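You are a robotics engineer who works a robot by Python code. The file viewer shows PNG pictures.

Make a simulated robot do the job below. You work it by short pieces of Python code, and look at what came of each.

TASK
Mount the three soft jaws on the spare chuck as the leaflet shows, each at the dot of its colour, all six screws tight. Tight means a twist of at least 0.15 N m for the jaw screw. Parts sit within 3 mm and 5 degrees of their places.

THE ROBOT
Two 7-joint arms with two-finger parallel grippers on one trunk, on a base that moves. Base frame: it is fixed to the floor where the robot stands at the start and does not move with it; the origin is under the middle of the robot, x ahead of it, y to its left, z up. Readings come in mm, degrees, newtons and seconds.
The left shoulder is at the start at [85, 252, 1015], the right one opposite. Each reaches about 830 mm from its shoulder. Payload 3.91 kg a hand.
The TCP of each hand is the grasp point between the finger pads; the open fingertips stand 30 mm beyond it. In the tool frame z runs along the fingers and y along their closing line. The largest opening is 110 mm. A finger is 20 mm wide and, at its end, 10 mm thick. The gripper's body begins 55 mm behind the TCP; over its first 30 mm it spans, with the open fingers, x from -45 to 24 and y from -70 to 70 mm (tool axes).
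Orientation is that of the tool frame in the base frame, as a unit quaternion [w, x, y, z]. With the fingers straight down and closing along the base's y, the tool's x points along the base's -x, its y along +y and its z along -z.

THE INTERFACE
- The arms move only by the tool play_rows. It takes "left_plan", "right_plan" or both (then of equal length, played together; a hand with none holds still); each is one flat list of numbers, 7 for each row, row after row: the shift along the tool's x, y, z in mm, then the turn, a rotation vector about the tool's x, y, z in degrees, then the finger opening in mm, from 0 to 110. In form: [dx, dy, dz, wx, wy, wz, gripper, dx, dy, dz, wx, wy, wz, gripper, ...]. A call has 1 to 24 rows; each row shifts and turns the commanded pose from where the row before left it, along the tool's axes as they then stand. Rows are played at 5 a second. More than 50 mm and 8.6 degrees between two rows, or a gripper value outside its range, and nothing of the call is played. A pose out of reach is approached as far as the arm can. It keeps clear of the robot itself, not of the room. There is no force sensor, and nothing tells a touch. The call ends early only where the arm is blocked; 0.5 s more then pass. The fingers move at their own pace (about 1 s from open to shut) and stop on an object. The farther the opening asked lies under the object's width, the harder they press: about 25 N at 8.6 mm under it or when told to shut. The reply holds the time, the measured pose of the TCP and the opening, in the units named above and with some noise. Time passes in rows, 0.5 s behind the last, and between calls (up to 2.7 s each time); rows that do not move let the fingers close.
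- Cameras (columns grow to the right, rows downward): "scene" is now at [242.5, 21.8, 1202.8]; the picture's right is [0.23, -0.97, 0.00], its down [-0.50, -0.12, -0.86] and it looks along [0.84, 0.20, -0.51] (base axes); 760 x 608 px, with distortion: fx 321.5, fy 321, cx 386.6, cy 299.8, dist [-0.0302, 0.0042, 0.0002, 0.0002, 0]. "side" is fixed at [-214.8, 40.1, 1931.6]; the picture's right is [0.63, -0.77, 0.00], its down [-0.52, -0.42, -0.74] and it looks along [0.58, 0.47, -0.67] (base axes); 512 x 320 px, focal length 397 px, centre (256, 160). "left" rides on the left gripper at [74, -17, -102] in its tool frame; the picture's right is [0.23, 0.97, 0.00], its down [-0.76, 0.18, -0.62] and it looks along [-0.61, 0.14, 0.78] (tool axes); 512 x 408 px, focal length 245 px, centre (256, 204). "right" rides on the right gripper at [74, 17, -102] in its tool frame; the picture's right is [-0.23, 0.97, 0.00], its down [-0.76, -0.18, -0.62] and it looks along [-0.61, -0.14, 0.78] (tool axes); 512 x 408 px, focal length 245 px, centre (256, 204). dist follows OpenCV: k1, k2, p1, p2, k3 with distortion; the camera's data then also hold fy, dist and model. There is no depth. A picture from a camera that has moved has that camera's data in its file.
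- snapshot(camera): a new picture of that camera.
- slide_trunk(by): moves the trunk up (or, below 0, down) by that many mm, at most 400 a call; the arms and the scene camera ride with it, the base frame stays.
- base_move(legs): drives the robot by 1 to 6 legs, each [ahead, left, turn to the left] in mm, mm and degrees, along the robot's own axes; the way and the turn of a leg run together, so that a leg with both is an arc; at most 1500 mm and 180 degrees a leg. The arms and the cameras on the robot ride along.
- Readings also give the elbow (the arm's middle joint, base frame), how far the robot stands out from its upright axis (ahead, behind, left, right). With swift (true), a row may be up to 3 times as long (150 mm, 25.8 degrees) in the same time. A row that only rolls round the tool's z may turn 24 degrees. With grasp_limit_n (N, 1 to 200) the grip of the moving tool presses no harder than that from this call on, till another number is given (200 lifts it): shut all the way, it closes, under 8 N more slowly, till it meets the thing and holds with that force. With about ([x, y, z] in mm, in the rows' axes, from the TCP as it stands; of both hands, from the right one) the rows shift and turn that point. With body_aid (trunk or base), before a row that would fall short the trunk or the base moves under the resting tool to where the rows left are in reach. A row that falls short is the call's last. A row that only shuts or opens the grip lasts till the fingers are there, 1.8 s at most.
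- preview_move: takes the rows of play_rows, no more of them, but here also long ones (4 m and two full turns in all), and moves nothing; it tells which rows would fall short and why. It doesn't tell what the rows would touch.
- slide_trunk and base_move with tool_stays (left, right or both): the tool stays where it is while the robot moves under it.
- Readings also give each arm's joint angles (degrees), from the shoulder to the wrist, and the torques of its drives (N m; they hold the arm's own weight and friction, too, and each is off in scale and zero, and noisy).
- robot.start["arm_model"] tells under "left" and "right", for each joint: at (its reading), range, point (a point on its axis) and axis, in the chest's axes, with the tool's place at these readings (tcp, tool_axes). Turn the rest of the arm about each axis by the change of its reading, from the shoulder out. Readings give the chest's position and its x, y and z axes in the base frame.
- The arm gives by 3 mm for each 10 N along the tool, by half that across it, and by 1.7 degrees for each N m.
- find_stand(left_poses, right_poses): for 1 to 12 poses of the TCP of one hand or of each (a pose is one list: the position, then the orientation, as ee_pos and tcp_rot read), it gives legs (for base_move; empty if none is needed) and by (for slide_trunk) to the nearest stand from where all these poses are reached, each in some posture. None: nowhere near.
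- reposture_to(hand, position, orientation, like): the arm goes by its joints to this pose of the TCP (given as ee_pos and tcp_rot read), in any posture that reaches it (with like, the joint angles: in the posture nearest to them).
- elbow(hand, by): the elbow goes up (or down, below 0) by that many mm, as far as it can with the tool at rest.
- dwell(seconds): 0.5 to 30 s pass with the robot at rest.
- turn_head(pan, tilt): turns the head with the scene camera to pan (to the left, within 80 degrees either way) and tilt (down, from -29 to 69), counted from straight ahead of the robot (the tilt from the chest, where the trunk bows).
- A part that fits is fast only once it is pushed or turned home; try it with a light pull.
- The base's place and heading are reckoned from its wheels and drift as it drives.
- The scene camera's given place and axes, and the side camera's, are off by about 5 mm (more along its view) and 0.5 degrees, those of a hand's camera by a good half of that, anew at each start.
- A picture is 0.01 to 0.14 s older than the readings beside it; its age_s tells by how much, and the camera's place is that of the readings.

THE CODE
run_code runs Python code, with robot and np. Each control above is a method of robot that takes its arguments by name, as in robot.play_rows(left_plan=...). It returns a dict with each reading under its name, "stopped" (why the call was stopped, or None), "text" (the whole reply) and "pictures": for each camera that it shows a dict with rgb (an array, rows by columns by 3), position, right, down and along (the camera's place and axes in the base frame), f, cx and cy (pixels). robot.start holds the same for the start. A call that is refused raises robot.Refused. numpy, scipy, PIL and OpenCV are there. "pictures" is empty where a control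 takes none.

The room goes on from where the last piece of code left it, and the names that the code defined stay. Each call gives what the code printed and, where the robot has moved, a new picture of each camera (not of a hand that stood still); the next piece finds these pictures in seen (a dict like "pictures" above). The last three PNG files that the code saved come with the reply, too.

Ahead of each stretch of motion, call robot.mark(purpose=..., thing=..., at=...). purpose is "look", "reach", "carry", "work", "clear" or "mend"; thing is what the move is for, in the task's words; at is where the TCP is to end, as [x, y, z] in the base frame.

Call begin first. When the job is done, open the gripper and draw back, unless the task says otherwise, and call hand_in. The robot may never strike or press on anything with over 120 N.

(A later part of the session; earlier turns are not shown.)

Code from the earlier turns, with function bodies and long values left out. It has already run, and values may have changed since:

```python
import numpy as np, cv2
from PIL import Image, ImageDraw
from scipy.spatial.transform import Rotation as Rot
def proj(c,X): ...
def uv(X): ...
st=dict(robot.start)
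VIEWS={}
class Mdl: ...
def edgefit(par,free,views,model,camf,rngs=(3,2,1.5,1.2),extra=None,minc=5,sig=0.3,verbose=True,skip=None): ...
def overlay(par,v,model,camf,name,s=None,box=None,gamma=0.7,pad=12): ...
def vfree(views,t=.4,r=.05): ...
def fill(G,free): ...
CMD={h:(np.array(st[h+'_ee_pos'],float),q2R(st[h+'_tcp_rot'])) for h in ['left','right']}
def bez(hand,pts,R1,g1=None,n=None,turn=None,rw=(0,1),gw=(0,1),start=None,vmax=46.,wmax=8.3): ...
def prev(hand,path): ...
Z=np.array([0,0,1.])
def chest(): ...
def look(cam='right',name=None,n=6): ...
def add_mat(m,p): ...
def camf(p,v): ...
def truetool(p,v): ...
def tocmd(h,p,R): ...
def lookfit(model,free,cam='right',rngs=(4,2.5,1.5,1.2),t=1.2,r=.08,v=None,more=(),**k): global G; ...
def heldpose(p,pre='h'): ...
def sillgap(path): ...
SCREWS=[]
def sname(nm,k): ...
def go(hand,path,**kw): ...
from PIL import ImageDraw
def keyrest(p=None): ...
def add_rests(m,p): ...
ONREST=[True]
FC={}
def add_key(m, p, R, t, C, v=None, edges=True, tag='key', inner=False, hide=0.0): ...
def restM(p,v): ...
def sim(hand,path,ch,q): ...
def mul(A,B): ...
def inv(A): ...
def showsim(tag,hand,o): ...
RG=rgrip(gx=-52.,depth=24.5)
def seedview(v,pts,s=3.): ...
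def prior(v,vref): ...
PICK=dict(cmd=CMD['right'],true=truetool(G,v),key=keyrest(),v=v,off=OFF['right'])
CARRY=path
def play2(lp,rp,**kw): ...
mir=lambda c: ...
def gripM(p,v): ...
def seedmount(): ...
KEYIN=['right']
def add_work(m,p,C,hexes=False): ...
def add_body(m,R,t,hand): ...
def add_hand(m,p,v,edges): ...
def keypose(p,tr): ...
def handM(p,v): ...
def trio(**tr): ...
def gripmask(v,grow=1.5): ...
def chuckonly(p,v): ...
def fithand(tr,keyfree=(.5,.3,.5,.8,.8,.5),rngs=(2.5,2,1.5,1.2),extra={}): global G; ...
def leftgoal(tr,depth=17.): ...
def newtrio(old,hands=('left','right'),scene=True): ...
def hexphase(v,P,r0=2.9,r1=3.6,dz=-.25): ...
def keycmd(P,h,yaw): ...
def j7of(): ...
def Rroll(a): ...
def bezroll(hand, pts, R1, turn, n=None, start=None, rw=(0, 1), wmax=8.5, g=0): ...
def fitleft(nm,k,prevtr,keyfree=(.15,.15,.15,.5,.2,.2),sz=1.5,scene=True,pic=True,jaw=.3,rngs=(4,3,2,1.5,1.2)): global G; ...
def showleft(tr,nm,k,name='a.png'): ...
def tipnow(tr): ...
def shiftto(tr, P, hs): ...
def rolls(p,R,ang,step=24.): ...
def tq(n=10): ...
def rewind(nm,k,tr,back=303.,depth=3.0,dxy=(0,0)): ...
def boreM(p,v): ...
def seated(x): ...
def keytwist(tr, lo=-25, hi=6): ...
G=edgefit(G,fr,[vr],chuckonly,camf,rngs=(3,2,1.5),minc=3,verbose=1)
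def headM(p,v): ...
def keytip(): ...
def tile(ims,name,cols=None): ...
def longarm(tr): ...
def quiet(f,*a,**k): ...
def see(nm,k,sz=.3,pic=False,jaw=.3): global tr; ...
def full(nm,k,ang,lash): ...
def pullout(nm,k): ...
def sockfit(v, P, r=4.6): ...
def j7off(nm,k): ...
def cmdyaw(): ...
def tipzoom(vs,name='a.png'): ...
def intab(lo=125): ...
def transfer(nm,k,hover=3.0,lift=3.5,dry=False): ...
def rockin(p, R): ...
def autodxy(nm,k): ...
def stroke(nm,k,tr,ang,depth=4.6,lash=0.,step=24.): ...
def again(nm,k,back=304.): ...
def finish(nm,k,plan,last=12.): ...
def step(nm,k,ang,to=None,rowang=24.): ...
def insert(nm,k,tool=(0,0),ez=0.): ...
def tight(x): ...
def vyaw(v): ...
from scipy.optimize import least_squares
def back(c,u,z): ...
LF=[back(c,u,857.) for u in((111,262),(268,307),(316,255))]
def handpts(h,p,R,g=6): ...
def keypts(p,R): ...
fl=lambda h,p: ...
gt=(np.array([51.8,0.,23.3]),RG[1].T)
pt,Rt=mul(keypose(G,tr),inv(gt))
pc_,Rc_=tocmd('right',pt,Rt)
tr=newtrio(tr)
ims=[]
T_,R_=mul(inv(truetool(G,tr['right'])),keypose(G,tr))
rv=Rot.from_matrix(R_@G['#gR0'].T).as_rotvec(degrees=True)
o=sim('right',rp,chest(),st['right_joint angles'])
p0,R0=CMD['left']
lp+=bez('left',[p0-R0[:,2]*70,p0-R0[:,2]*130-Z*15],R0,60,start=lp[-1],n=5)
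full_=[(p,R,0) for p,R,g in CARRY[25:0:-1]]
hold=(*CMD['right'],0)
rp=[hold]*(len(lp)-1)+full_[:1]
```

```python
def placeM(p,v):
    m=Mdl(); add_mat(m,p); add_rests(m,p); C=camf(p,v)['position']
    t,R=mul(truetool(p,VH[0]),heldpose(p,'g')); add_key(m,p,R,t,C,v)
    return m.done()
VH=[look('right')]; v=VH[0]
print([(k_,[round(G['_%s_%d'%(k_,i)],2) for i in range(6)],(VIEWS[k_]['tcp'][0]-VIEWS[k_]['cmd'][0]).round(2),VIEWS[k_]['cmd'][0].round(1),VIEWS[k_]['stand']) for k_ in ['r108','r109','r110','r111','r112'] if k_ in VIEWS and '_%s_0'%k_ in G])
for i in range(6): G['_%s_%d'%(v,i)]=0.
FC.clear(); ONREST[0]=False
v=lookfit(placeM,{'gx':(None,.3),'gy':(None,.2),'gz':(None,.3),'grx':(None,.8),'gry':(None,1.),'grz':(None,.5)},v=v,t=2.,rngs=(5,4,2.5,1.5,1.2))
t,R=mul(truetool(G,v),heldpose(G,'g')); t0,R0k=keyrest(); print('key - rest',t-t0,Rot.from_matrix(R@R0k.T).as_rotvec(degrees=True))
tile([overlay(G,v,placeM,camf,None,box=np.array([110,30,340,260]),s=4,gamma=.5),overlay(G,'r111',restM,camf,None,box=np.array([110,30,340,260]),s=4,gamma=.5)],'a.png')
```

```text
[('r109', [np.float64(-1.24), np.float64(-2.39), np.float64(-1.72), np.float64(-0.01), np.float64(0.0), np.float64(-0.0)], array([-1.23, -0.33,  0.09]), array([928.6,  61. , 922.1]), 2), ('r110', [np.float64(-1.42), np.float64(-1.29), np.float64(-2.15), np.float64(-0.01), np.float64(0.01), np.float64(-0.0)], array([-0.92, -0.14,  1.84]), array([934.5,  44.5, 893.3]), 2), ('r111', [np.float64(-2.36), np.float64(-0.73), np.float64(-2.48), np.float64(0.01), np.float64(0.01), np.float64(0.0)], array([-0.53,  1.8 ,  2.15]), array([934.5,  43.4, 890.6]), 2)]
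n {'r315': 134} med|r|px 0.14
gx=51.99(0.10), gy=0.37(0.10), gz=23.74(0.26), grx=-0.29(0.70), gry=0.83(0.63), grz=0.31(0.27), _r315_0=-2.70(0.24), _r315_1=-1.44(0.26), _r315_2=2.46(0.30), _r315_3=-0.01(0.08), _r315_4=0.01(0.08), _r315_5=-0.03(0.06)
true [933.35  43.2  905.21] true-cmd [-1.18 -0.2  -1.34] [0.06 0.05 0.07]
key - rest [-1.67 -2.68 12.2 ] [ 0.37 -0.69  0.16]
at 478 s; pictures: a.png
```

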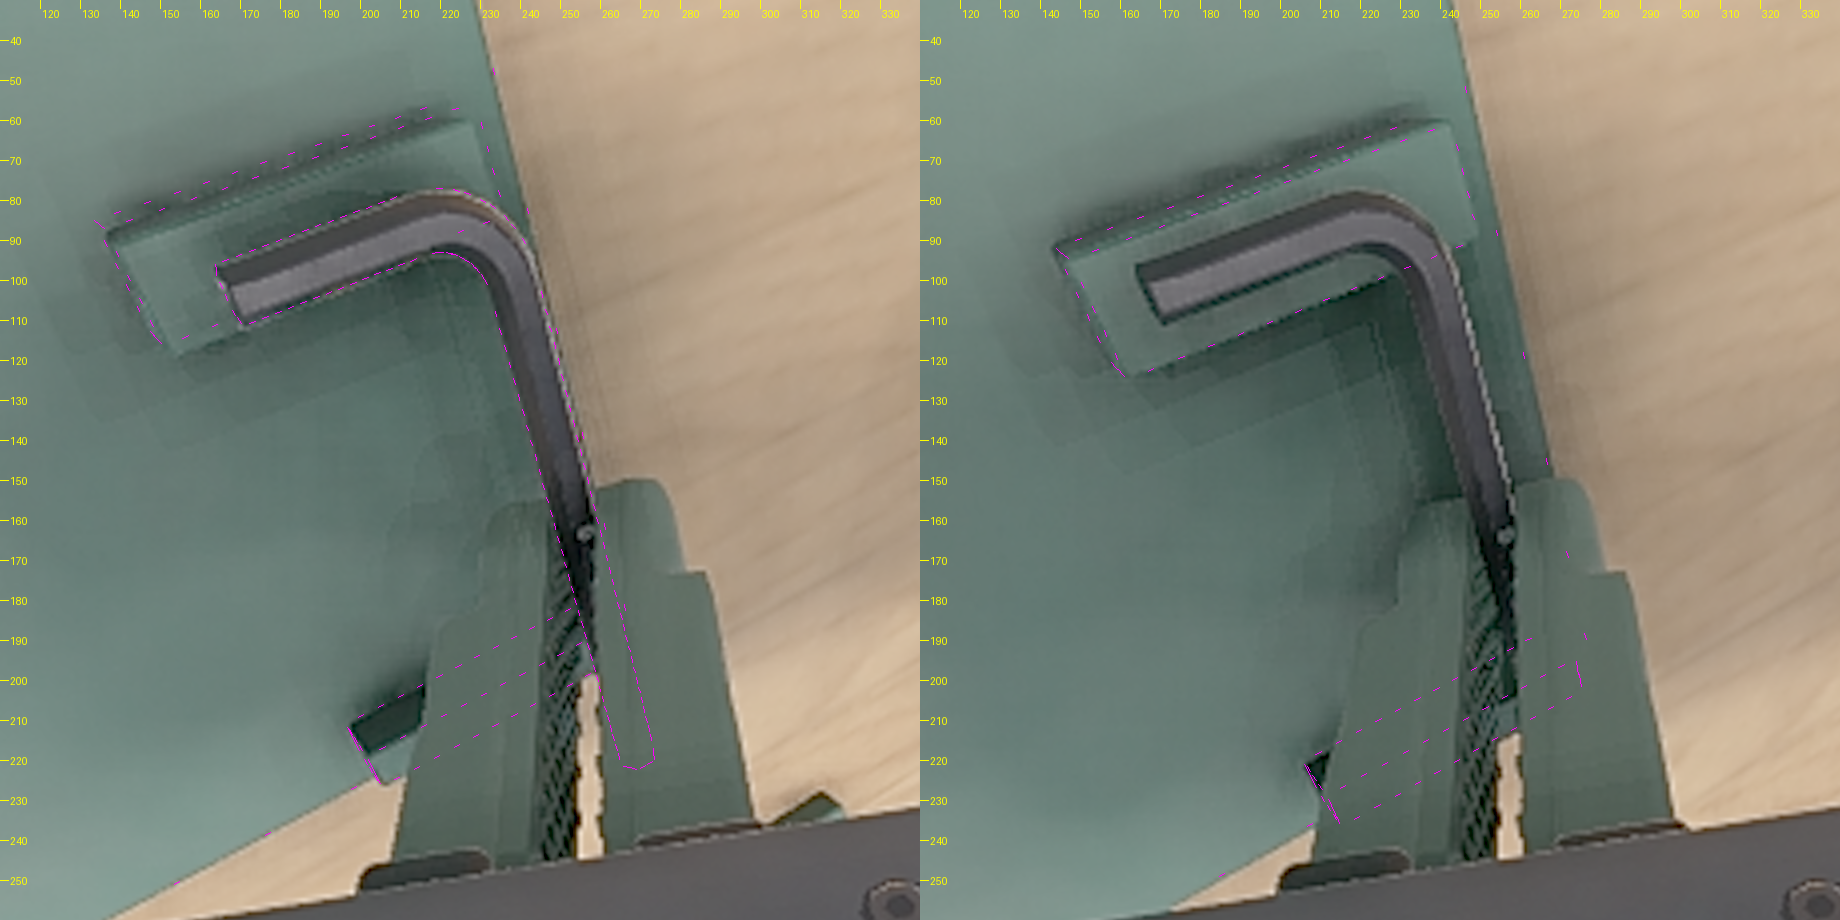

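```python
ztop=G['matz']+G['qh'] if abs(G['matz']+G['qh']-869)<2 else 869.5; print(ztop)
c=camf(G,'r111')
def back(c,u,z): 
    r=least_squares(lambda x:proj(c,np.r_[x,z])[0]-u,[950.,60.]); return np.r_[r.x,z]
pts=[(back(c,a,ztop),np.array(b)) for a,b in(((161.2,124.),(154.2,118.6)),((241.7,61.),(227.6,60.4)),((144.5,93.),(137.,90.5)))]
prior(v,'r110'); seedview(v,pts)
FC.clear(); v=lookfit(placeM,{'gx':(None,.3),'gy':(None,.2),'gz':(None,.3),'grx':(None,.8),'gry':(None,1.),'grz':(None,.5)},v=v,t=2.,rngs=(2,1.5,1.2))
t,R=mul(truetool(G,v),heldpose(G,'g')); t0,R0k=keyrest(); print('key - rest',t-t0,Rot.from_matrix(R@R0k.T).as_rotvec(degrees=True))
tile([overlay(G,v,placeM,camf,None,box=np.array([110,30,340,260]),s=5,gamma=.5)],'a.png')
```

```text
868.7046581284981
seed [-2.27 -1.27 -2.36] [-0.9  0.   0.4  0.5  0.5 -0.5]
n {'r315': 148} med|r|px 0.18
gx=52.00(0.10), gy=0.44(0.10), gz=23.72(0.26), grx=-0.47(0.70), gry=1.13(0.62), grz=0.44(0.27), _r315_0=-2.34(0.25), _r315_1=-1.68(0.27), _r315_2=-1.50(0.32), _r315_3=-0.03(0.08), _r315_4=-0.01(0.08), _r315_5=0.01(0.07)
true [935.62  44.46 908.23] true-cmd [1.09 1.06 1.68] [0.07 0.06 0.12]
key - rest [ 0.62 -1.41 15.26] [ 0.3  -1.06  0.25]
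at 478 s; pictures: a.png
```

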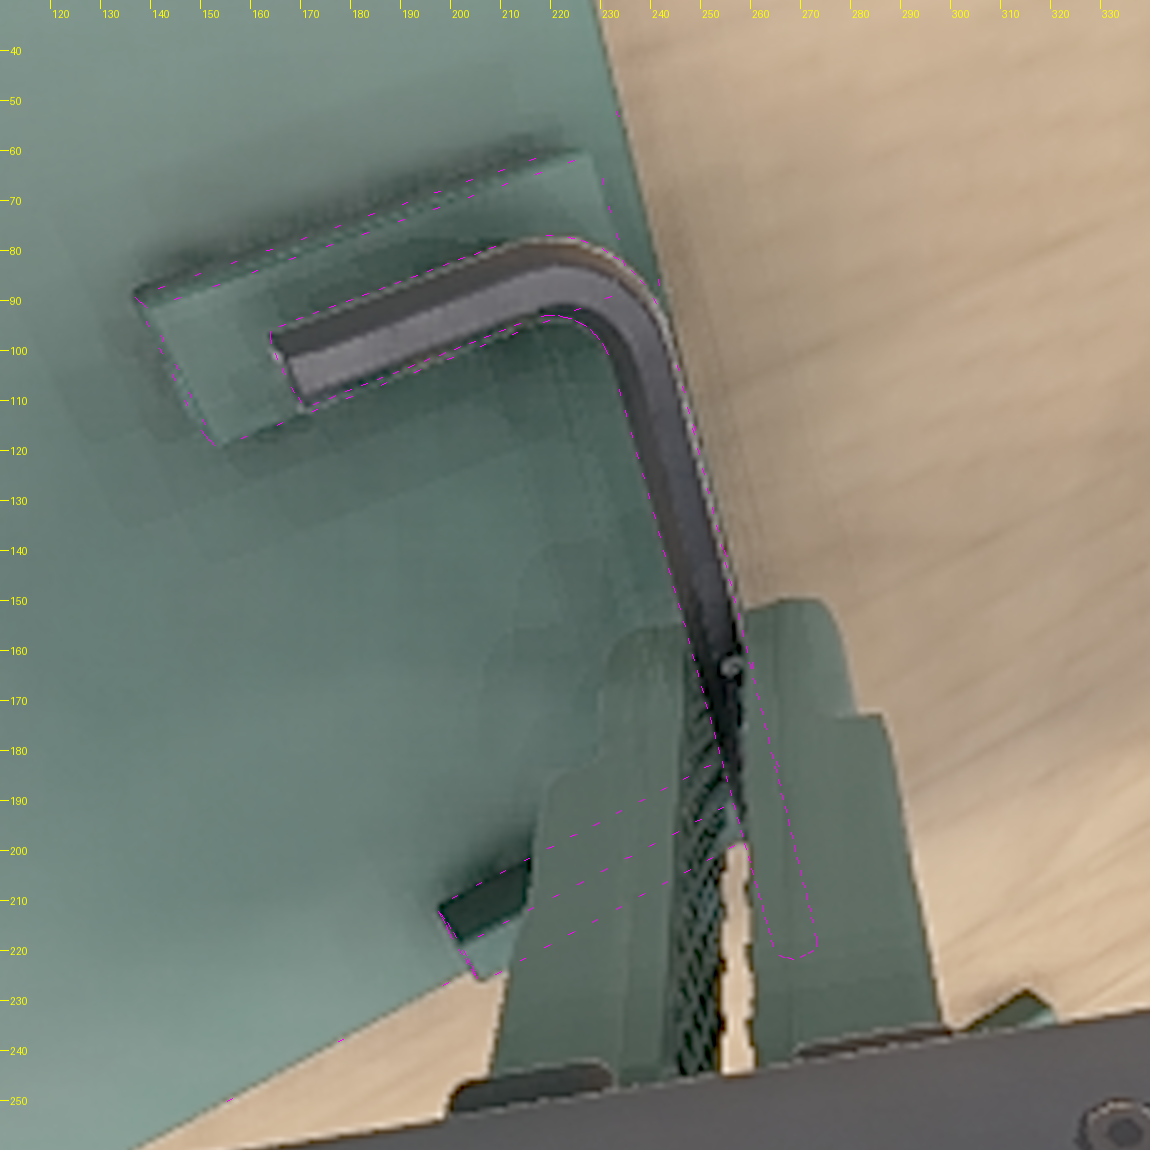

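```python
pp=np.array([934.2,44.8,892.2]); Rp=CMD['right'][1]
robot.mark(purpose='carry',thing='hex key, onto its rests',at=[float(x) for x in pp])
go('right',[(pp+Z*7,Rp,0),(pp+Z*2.5,Rp,0),(pp,Rp,0)])
vp=v; VH[0]=v=look('right'); prior(v,vp); FC.clear()
v=lookfit(placeM,{'gx':(None,.3),'gy':(None,.2),'gz':(None,.3),'grx':(None,.8),'gry':(None,1.),'grz':(None,.5)},v=v,t=2.,rngs=(3,2,1.5,1.2))
t,R=mul(truetool(G,v),heldpose(G,'g')); print('key - rest',t-t0,Rot.from_matrix(R@R0k.T).as_rotvec(degrees=True))
tile([overlay(G,v,placeM,camf,None,box=np.array([110,30,340,260]),s=4,gamma=.5),overlay(G,'r111',restM,camf,None,box=np.array([110,30,340,260]),s=4,gamma=.5)],'a.png')
```

```text
3 rows: every row is in reach | sill 163.0
right t 479.1 pos [934.2  45.6 895.4] err [0.  0.8 3.2] rot err [-0.08  0.2   0.2 ] gap 5.6 
   q [125.1, 21.7, -111.1, 62.8, -87.2, 103.6, 67.6] tq [19.27, -1.32, 6.44, -1.53, 0.05, 0.19, -0.02] elbow uv [ 764.73 -392.53 1127.1 ] chest [361.4, -153.0, 1116.0]
n {'r316': 134} med|r|px 0.21
gx=51.78(0.11), gy=0.14(0.10), gz=23.72(0.25), grx=-0.38(0.70), gry=1.69(0.69), grz=0.85(0.26), _r316_0=-1.30(0.24), _r316_1=-1.16(0.27), _r316_2=-1.62(0.45), _r316_3=0.00(0.08), _r316_4=0.00(0.08), _r316_5=0.00(0.08)
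true [934.58  47.23 896.24] true-cmd [0.38 2.43 4.04] [-0.07  0.19  0.18]
key - rest [-0.76  1.54  3.  ] [ 0.43 -1.56  0.23]
at 479 s; pictures: scene, right, side, a.png
```

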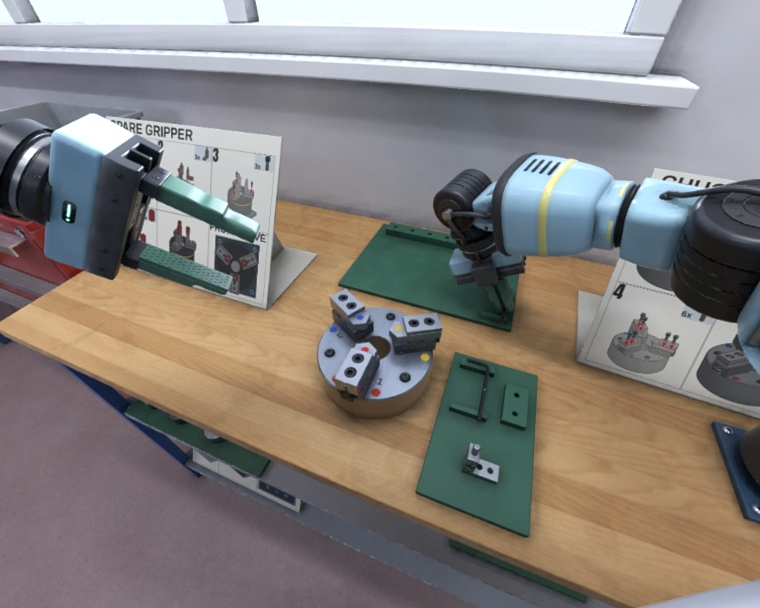

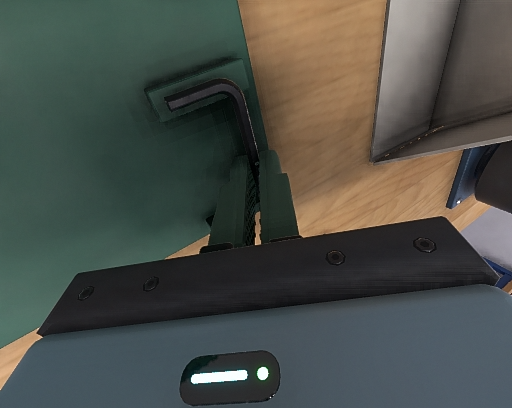

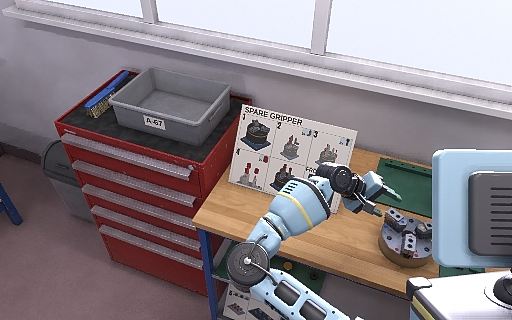

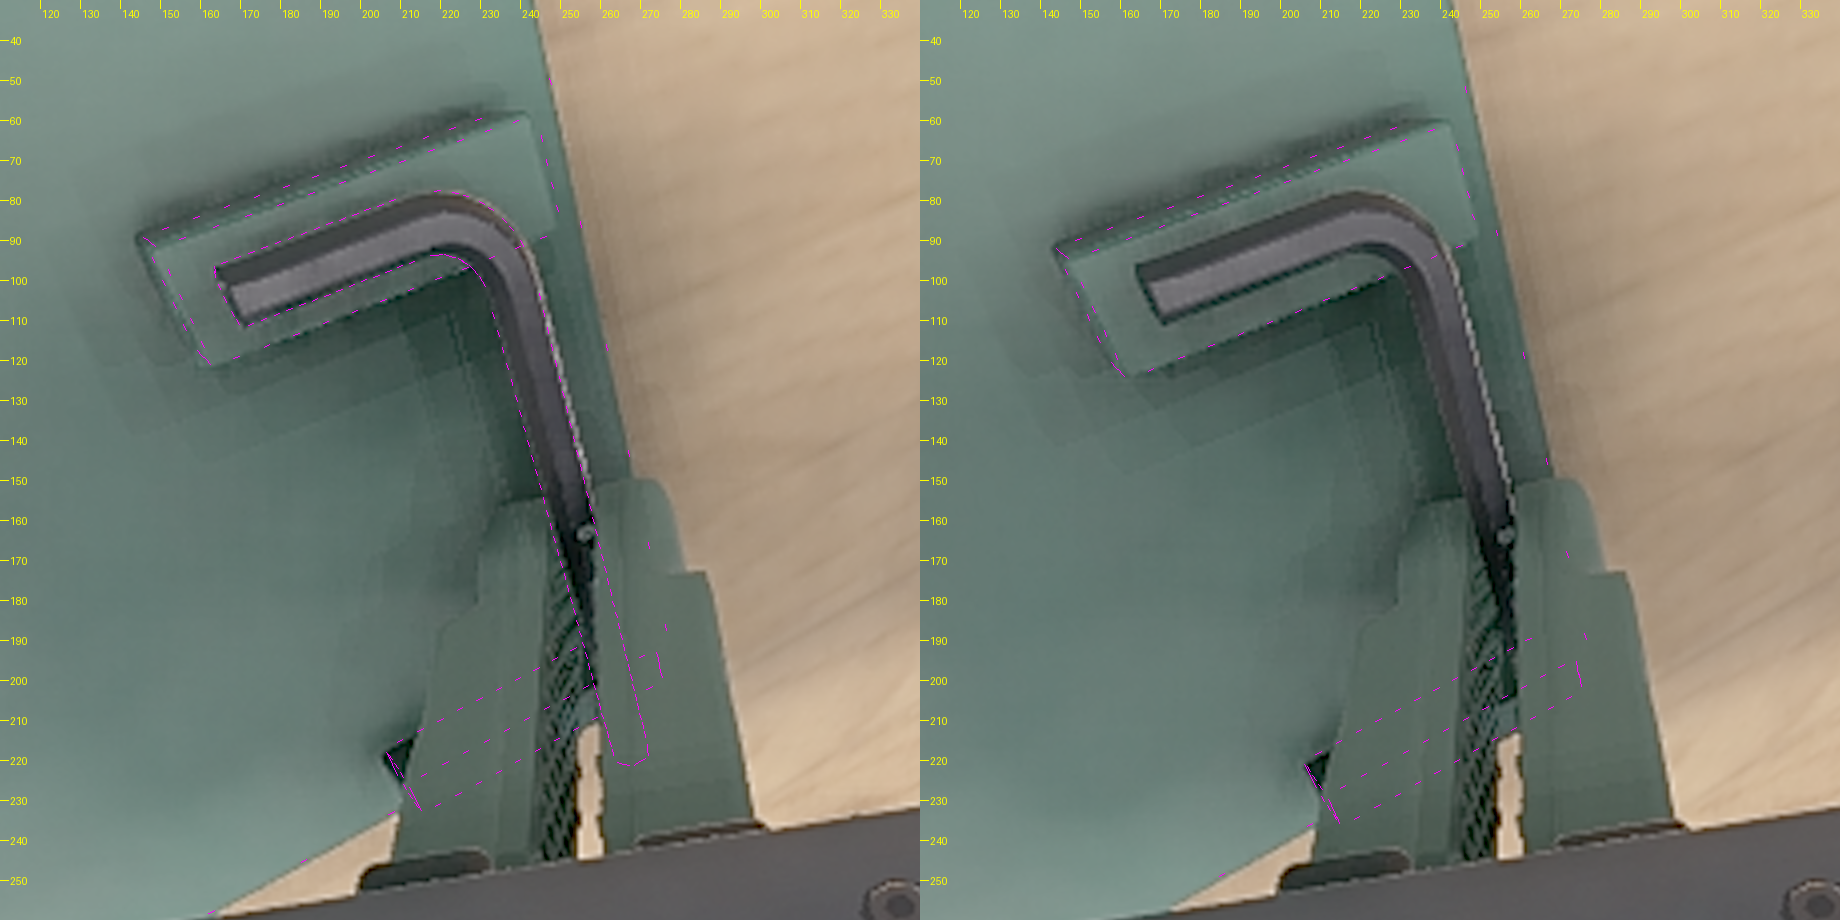

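```python
pq=pp-Z*1.3; zt=Rp[:,2]
for end in ([900,40,990],[880,20,1000],[870,0,1010],[890,60,1000]):
    path=[(pq,Rp,0),(pq,Rp,13),(pq-zt*7,Rp,14),(pq-zt*20,Rp,17)]; path+=bez('right',[pq-zt*70,np.array(end,float)],Rp,60,start=path[-1],n=5)
    print(end,prev('right',path),sillgap(path).min()); showsim('r','right',sim('right',path,chest(),st['right_joint angles']))
    print('  px',proj(camf(G,tr['scene']),handpts('right',*path[-1][:2],60))[[0,5]].round(),proj(camf(G,tr['scene']),t0).round())
```

```text
[900, 40, 990] every row is in reach 150.0
  r          end [ 134.   24. -108.   72.  -82.  113.   73.] e 0.0 min margins [36. 42. 36. 57. 77.  2. 99.] elbow end [ 761. -410. 1179.] max u [ 766. -393. 1126.]
  px [[495. 281.]
 [542. 273.]] [[509. 287.]]
[880, 20, 1000] every row is in reach 153.0
  r          end [ 136.   28. -107.   81.  -80.  114.   78.] e 0.0 min margins [34. 42. 36. 58. 77.  1. 94.] elbow end [ 762. -432. 1187.] max u [ 766. -393. 1126.]
  px [[503. 288.]
 [554. 280.]] [[509. 287.]]
[870, 0, 1010] every row is in reach 153.0
  r          end [ 138.   31. -107.   87.  -78.  114.   81.] e 0.0 min margins [32. 42. 36. 57. 77.  1. 91.] elbow end [ 761. -453. 1196.] max u [ 766. -393. 1126.]
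  px [[516. 292.]
 [570. 284.]] [[509. 287.]]
[890, 60, 1000] every row is in reach 151.0
  r          end [ 134.   20. -107.   67.  -81.  114.   72.] e 0.0 min margins [ 36.  41.  36.  57.  77.   1. 100.] elbow end [ 756. -388. 1182.] max u [ 766. -393. 1126.]
  px [[482. 274.]
 [529. 266.]] [[509. 287.]]
at 479 s; pictures: scene, side
```

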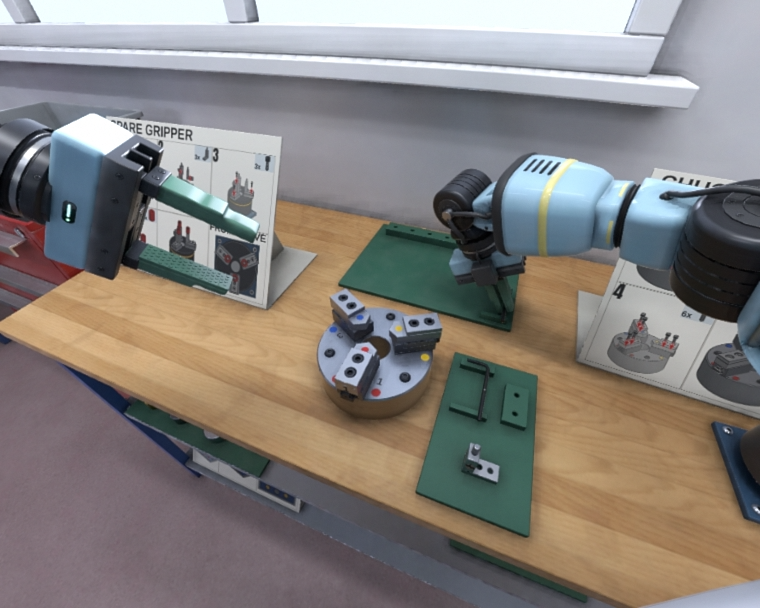

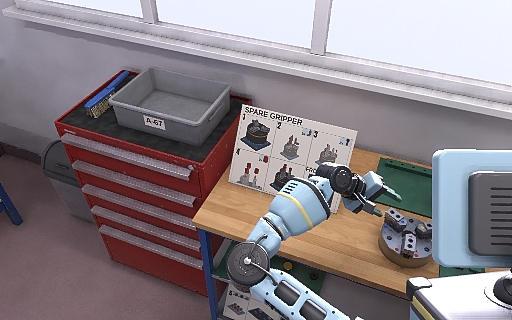

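```python
cands=[Rp@Rot.from_euler('x',a,degrees=True).as_matrix() for a in(22,-22)]; Re=min(cands,key=lambda R:R[2,2]); print(Re[:,2])
path=[(pq,Rp,0),(pq,Rp,13),(pq-zt*7,Rp,14),(pq-zt*20,Rp,17)]; path+=bez('right',[pq-zt*65,np.array([900,45,1015.])],Re,60,start=path[-1],n=5)
showsim('r','right',sim('right',path,chest(),st['right_joint angles'])); print(prev('right',path),sillgap(path).min())
go('right',path[:1])
robot.mark(purpose='clear',thing='right hand off the hex key',at=[float(x) for x in path[-1][0]])
go('right',path[1:]); ONREST[0]=True; KEYIN[0]=None
```

```text
[ 0.04 -0.13 -0.99]
  r          end [136.  35. -99.  81. -79. 100.  74.] e 0.0 min margins [34. 43. 36. 59. 77. 10. 98.] elbow end [ 764. -475. 1184.] max u [ 766. -430. 1169.]
every row is in reach 146.0
1 rows: every row is in reach | sill 167.0
right t 479.5 pos [934.2  45.7 895.2] err [0.  0.9 4.3] rot err [-0.09  0.31  0.17] gap 5.4 
   q [125.0, 21.6, -111.1, 62.6, -87.2, 103.7, 67.4] tq [17.23, -1.6, 5.7, -1.35, 0.05, -0.26, 0.01] elbow uv [ 762.74 -390.79 1127.3 ] chest [361.3, -153.0, 1116.1]
8 rows: every row is in reach | sill 146.0
right t 482.0 pos [ 899.3   43.4 1016. ] err [-0.7 -1.6  1. ] rot err [ 0.2  -0.2   0.11] gap 60.1 
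   q [137.1, 35.3, -100.1, 82.1, -78.1, 99.7, 74.7] tq [18.27, -2.15, 8.58, -2.08, 0.12, 0.17, -0.09] elbow uv [ 764.8 -477.7 1183.9] chest [361.9, -152.5, 1112.5]
at 482 s; pictures: scene, right, side
```

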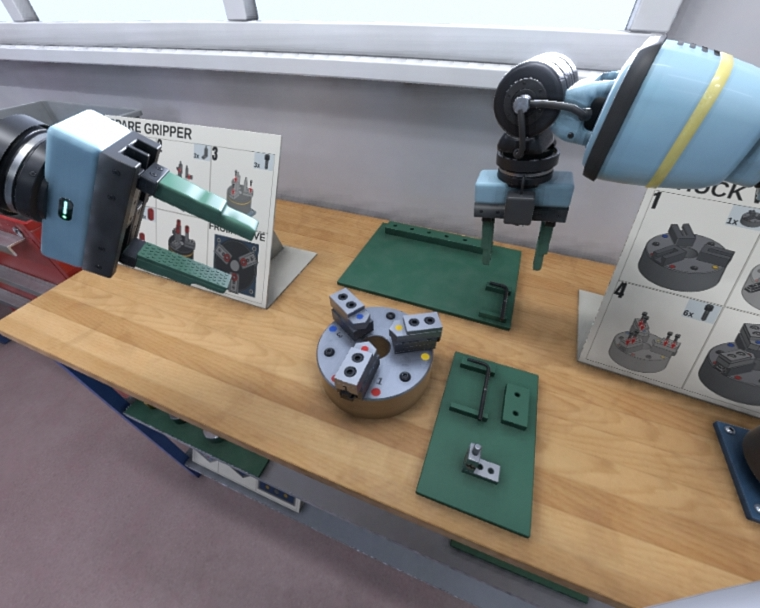

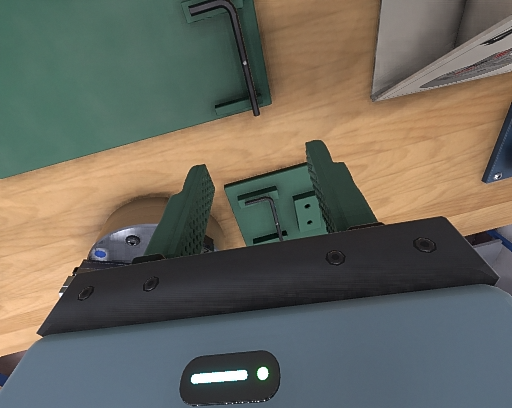

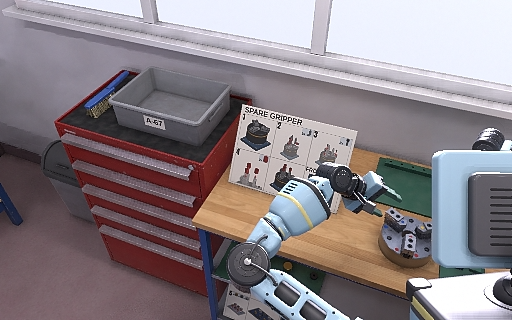

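```python
vs=look('scene'); vl=look('left'); vr=look('right')
for i in range(6): G['_%s_%d'%(vs,i)]=G['_%s_%d'%(tr['scene'],i)]; G['_%s_%d'%(vl,i)]=G['_%s_%d'%(tr['left'],i)]
prior(vr,'r315'); VIEWS[vl]['mask']=gripmask(vl)
def workM(p,v):
    m=Mdl(); add_work(m,p,camf(p,v)['position']); return m.done()
fr=vfree([vl],3.,.1); fr.update(vfree([vs],1.5,.08)); FC.clear()
G=edgefit(G,fr,[vs,vl],workM,camf,rngs=(4,3,2,1.5),minc=3,verbose=1)
for j in 'ryb':
    fr.update({'j%s_r'%j:(None,1.),'j%s_t'%j:(None,.5),'j%s_z'%j:(None,.5),'j%s_a'%j:(None,1.)})
for s_ in SCREWS: fr[sname(*s_)+'z']=(None,1.)
G2=edgefit(G,fr,[vs,vl,'l309','r310'],workM,camf,rngs=(2,1.5,1.2),minc=3,verbose=1)
ims=[]
for v_,hw,s_ in((vs,75,6),(vl,75,6)):
    u_=proj(camf(G,v_),np.array([G['cx'],G['cy'],G['cz']+15]))[0].round(); ims.append(overlay(G2,v_,workM,camf,None,box=np.r_[u_-hw,u_+hw],s=s_,gamma=.8))
tile(ims,'a.png')
FC.clear(); Gk=dict(G); fk={'kx':(None,3.),'ky':(None,3.),'ka':(None,4.),'kz':(None,1.)}; VIEWS[vr]['mask']=gripmask(vr); fk.update(vfree([vr],2.,.08))
Gk=edgefit(fill(Gk,fk),fk,[vr,vs],restM,camf,rngs=(4,3,2,1.5),minc=3,verbose=1); print('key was',[round(float(G[k_]),1) for k_ in('kx','ky','kz','ka')])
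tile([overlay(Gk,vr,restM,camf,None,box=np.array([165,0,295,130]),s=6,gamma=.6)],'b.png')
```

```text
n {'s317': 763, 'l318': 703} med|r|px 0.17

n {'s317': 755, 'l318': 698, 'l309': 585, 'r310': 592} med|r|px 0.18
jr_r=66.02(0.04), jr_t=0.04(0.04), jr_z=22.61(0.07), jr_a=-0.06(0.10), jy_r=66.58(0.05), jy_t=-0.28(0.07), jy_z=22.38(0.10), jy_a=-0.06(0.15), jb_r=66.48(0.08), jb_t=-0.12(0.06), jb_z=22.65(0.11), jb_a=-0.42(0.15), wyo_z=-0.44(0.24), wyi_z=0.07(0.24), wri_z=0.96(0.18), wro_z=1.37(0.18), wbo_z=-0.16(1.00), wbi_z=-0.86(0.22)
n {'r319': 184, 's317': 341} med|r|px 0.28
kx=986.03(0.13), ky=50.78(0.19), ka=16.40(0.15), kz=873.85(0.23)
key was [988.3, 48.6, 872.5, 16.0]
at 482 s; pictures: a.png, b.png
```

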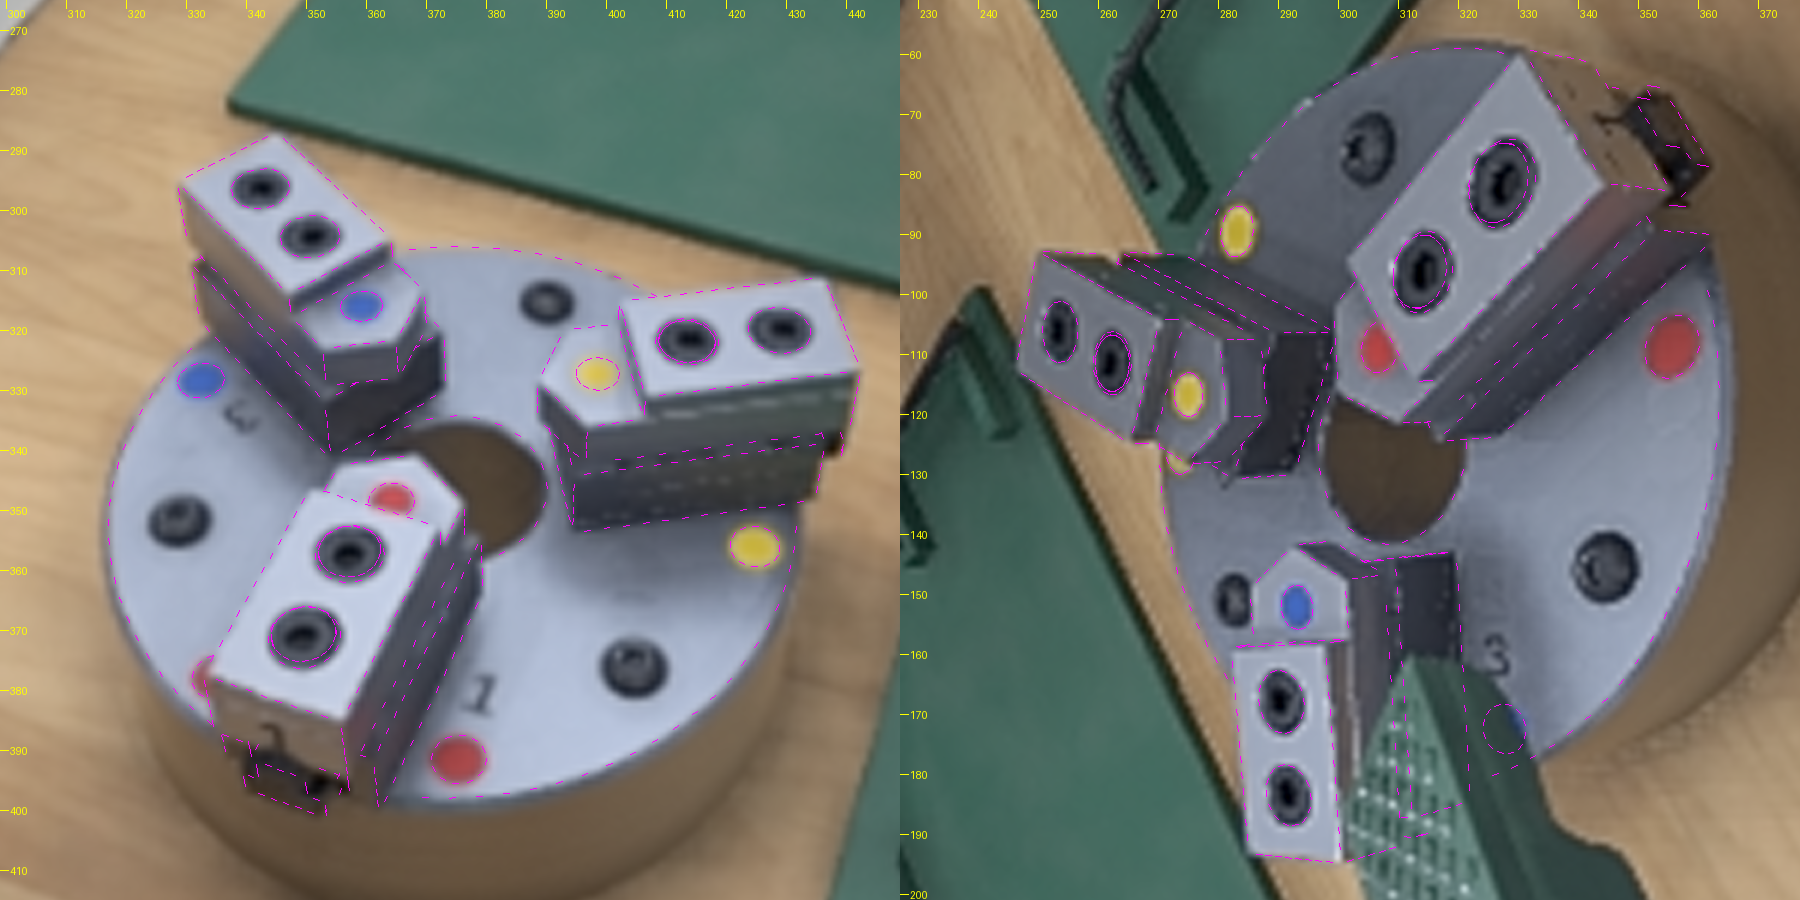

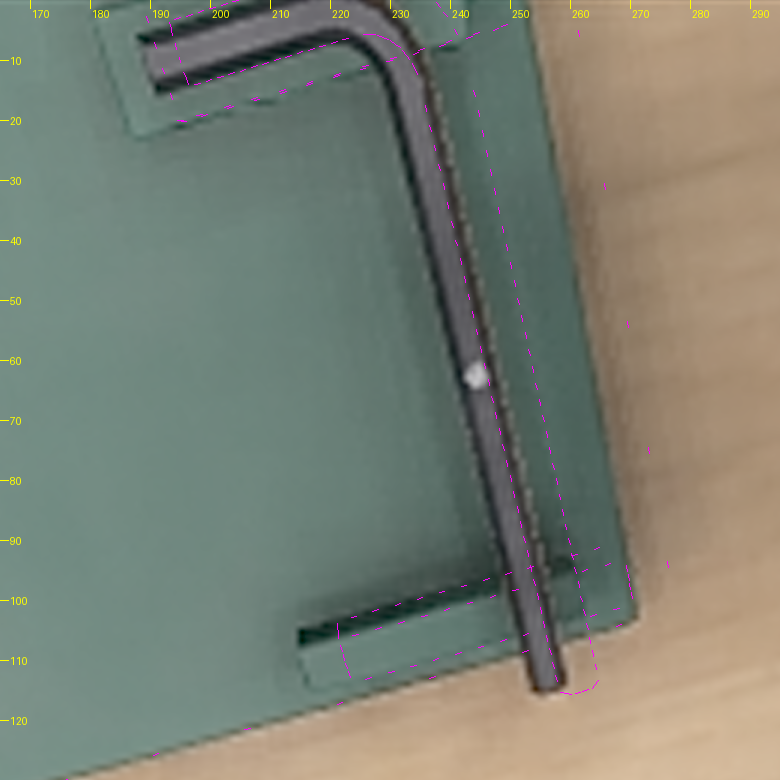

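```python
names=[k_ for k_ in VIEWS if not(k_[0]=='l' and k_[1:].isdigit())][:40]; print(names)
ims=[]
for k_ in names[:20]:
    im=Image.fromarray(np.asarray(VIEWS[k_]['c']['rgb']).clip(0,255).astype(np.uint8)).resize((360,288)); ImageDraw.Draw(im).text((3,3),k_,fill=(255,0,0)); ims.append(im)
sheet=Image.new('RGB',(1800,288*4))
for i,im in enumerate(ims): sheet.paste(im,((i%5)*360,(i//5)*288))
sheet.save('a.png')
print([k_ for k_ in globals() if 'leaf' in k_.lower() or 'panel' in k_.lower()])
```

```text
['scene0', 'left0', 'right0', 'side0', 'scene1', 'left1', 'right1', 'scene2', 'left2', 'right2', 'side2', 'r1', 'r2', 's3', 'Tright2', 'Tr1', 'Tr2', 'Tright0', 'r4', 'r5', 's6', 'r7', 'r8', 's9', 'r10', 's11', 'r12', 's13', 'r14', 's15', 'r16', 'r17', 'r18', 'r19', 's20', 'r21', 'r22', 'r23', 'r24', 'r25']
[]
at 482 s; pictures: a.png
```

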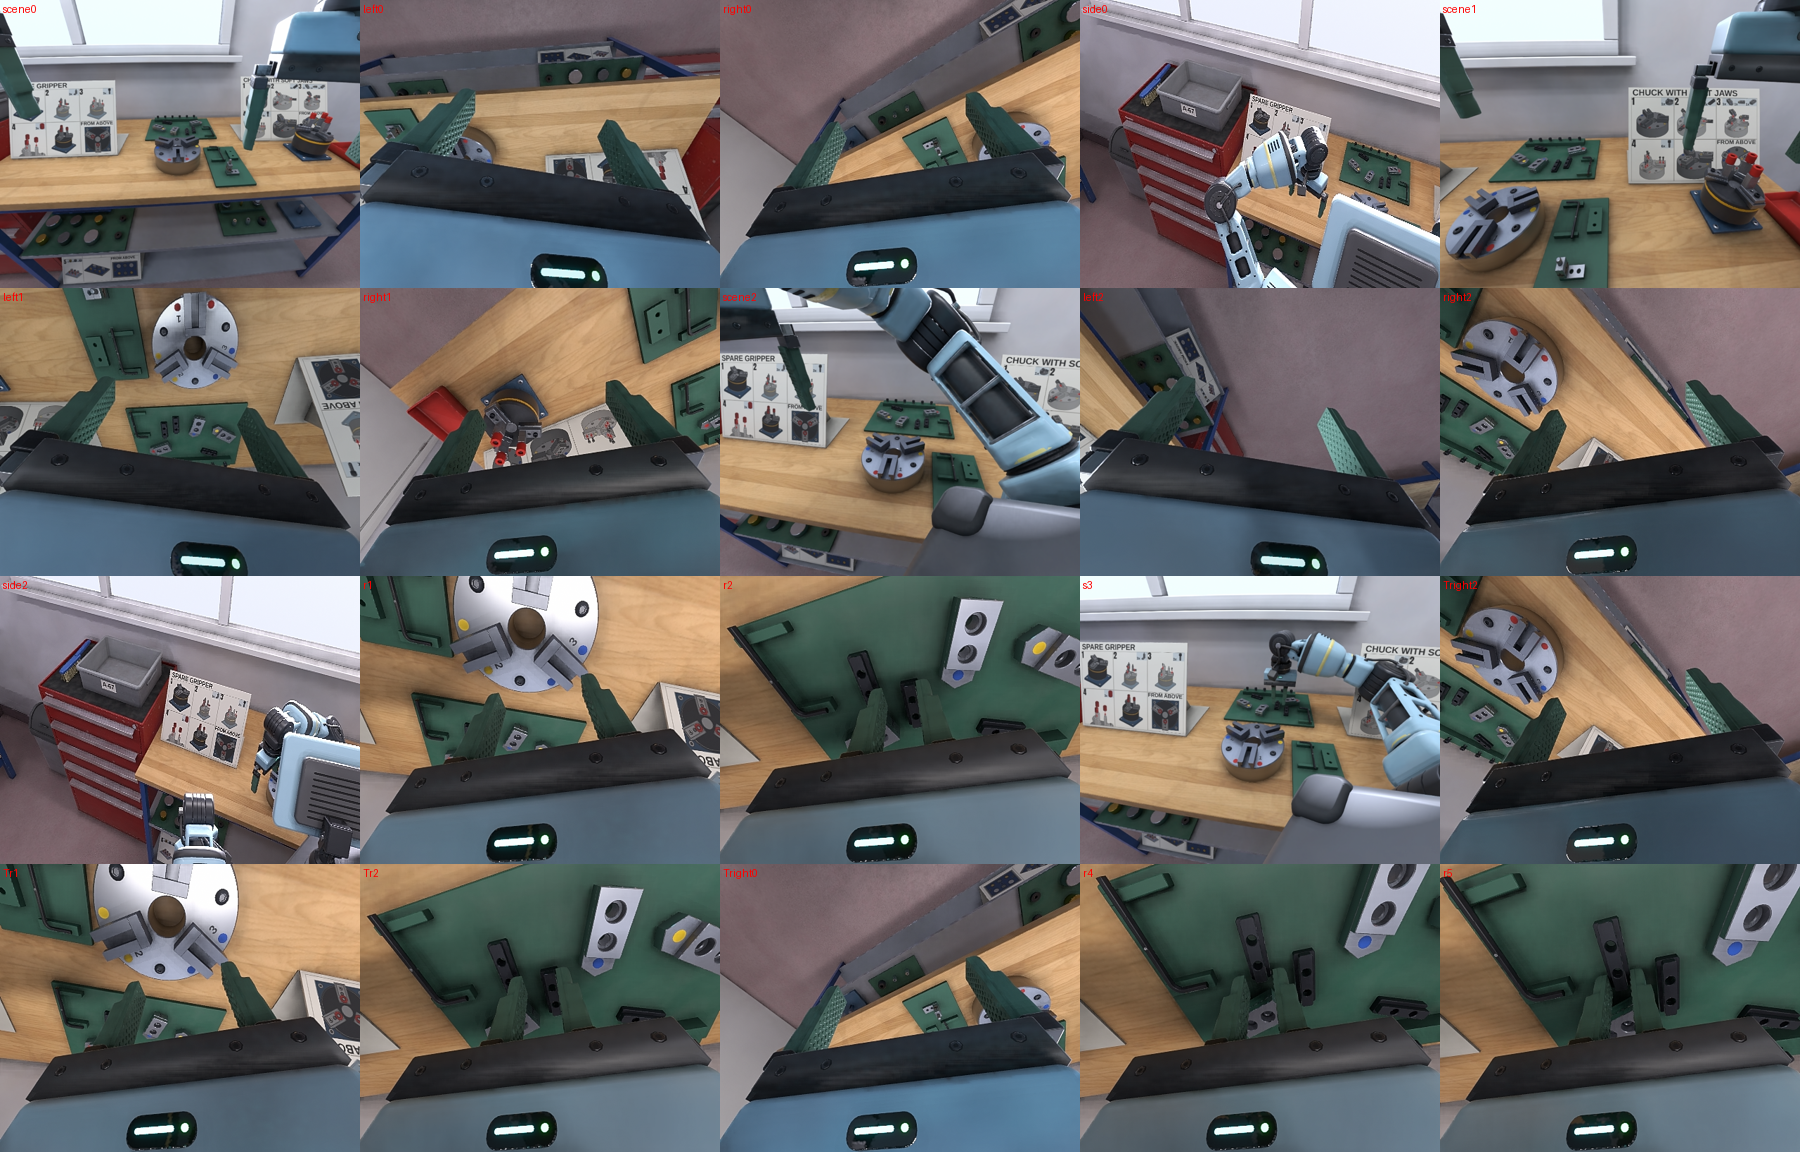

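Request:
hand_in()

```text
Handed in.
```

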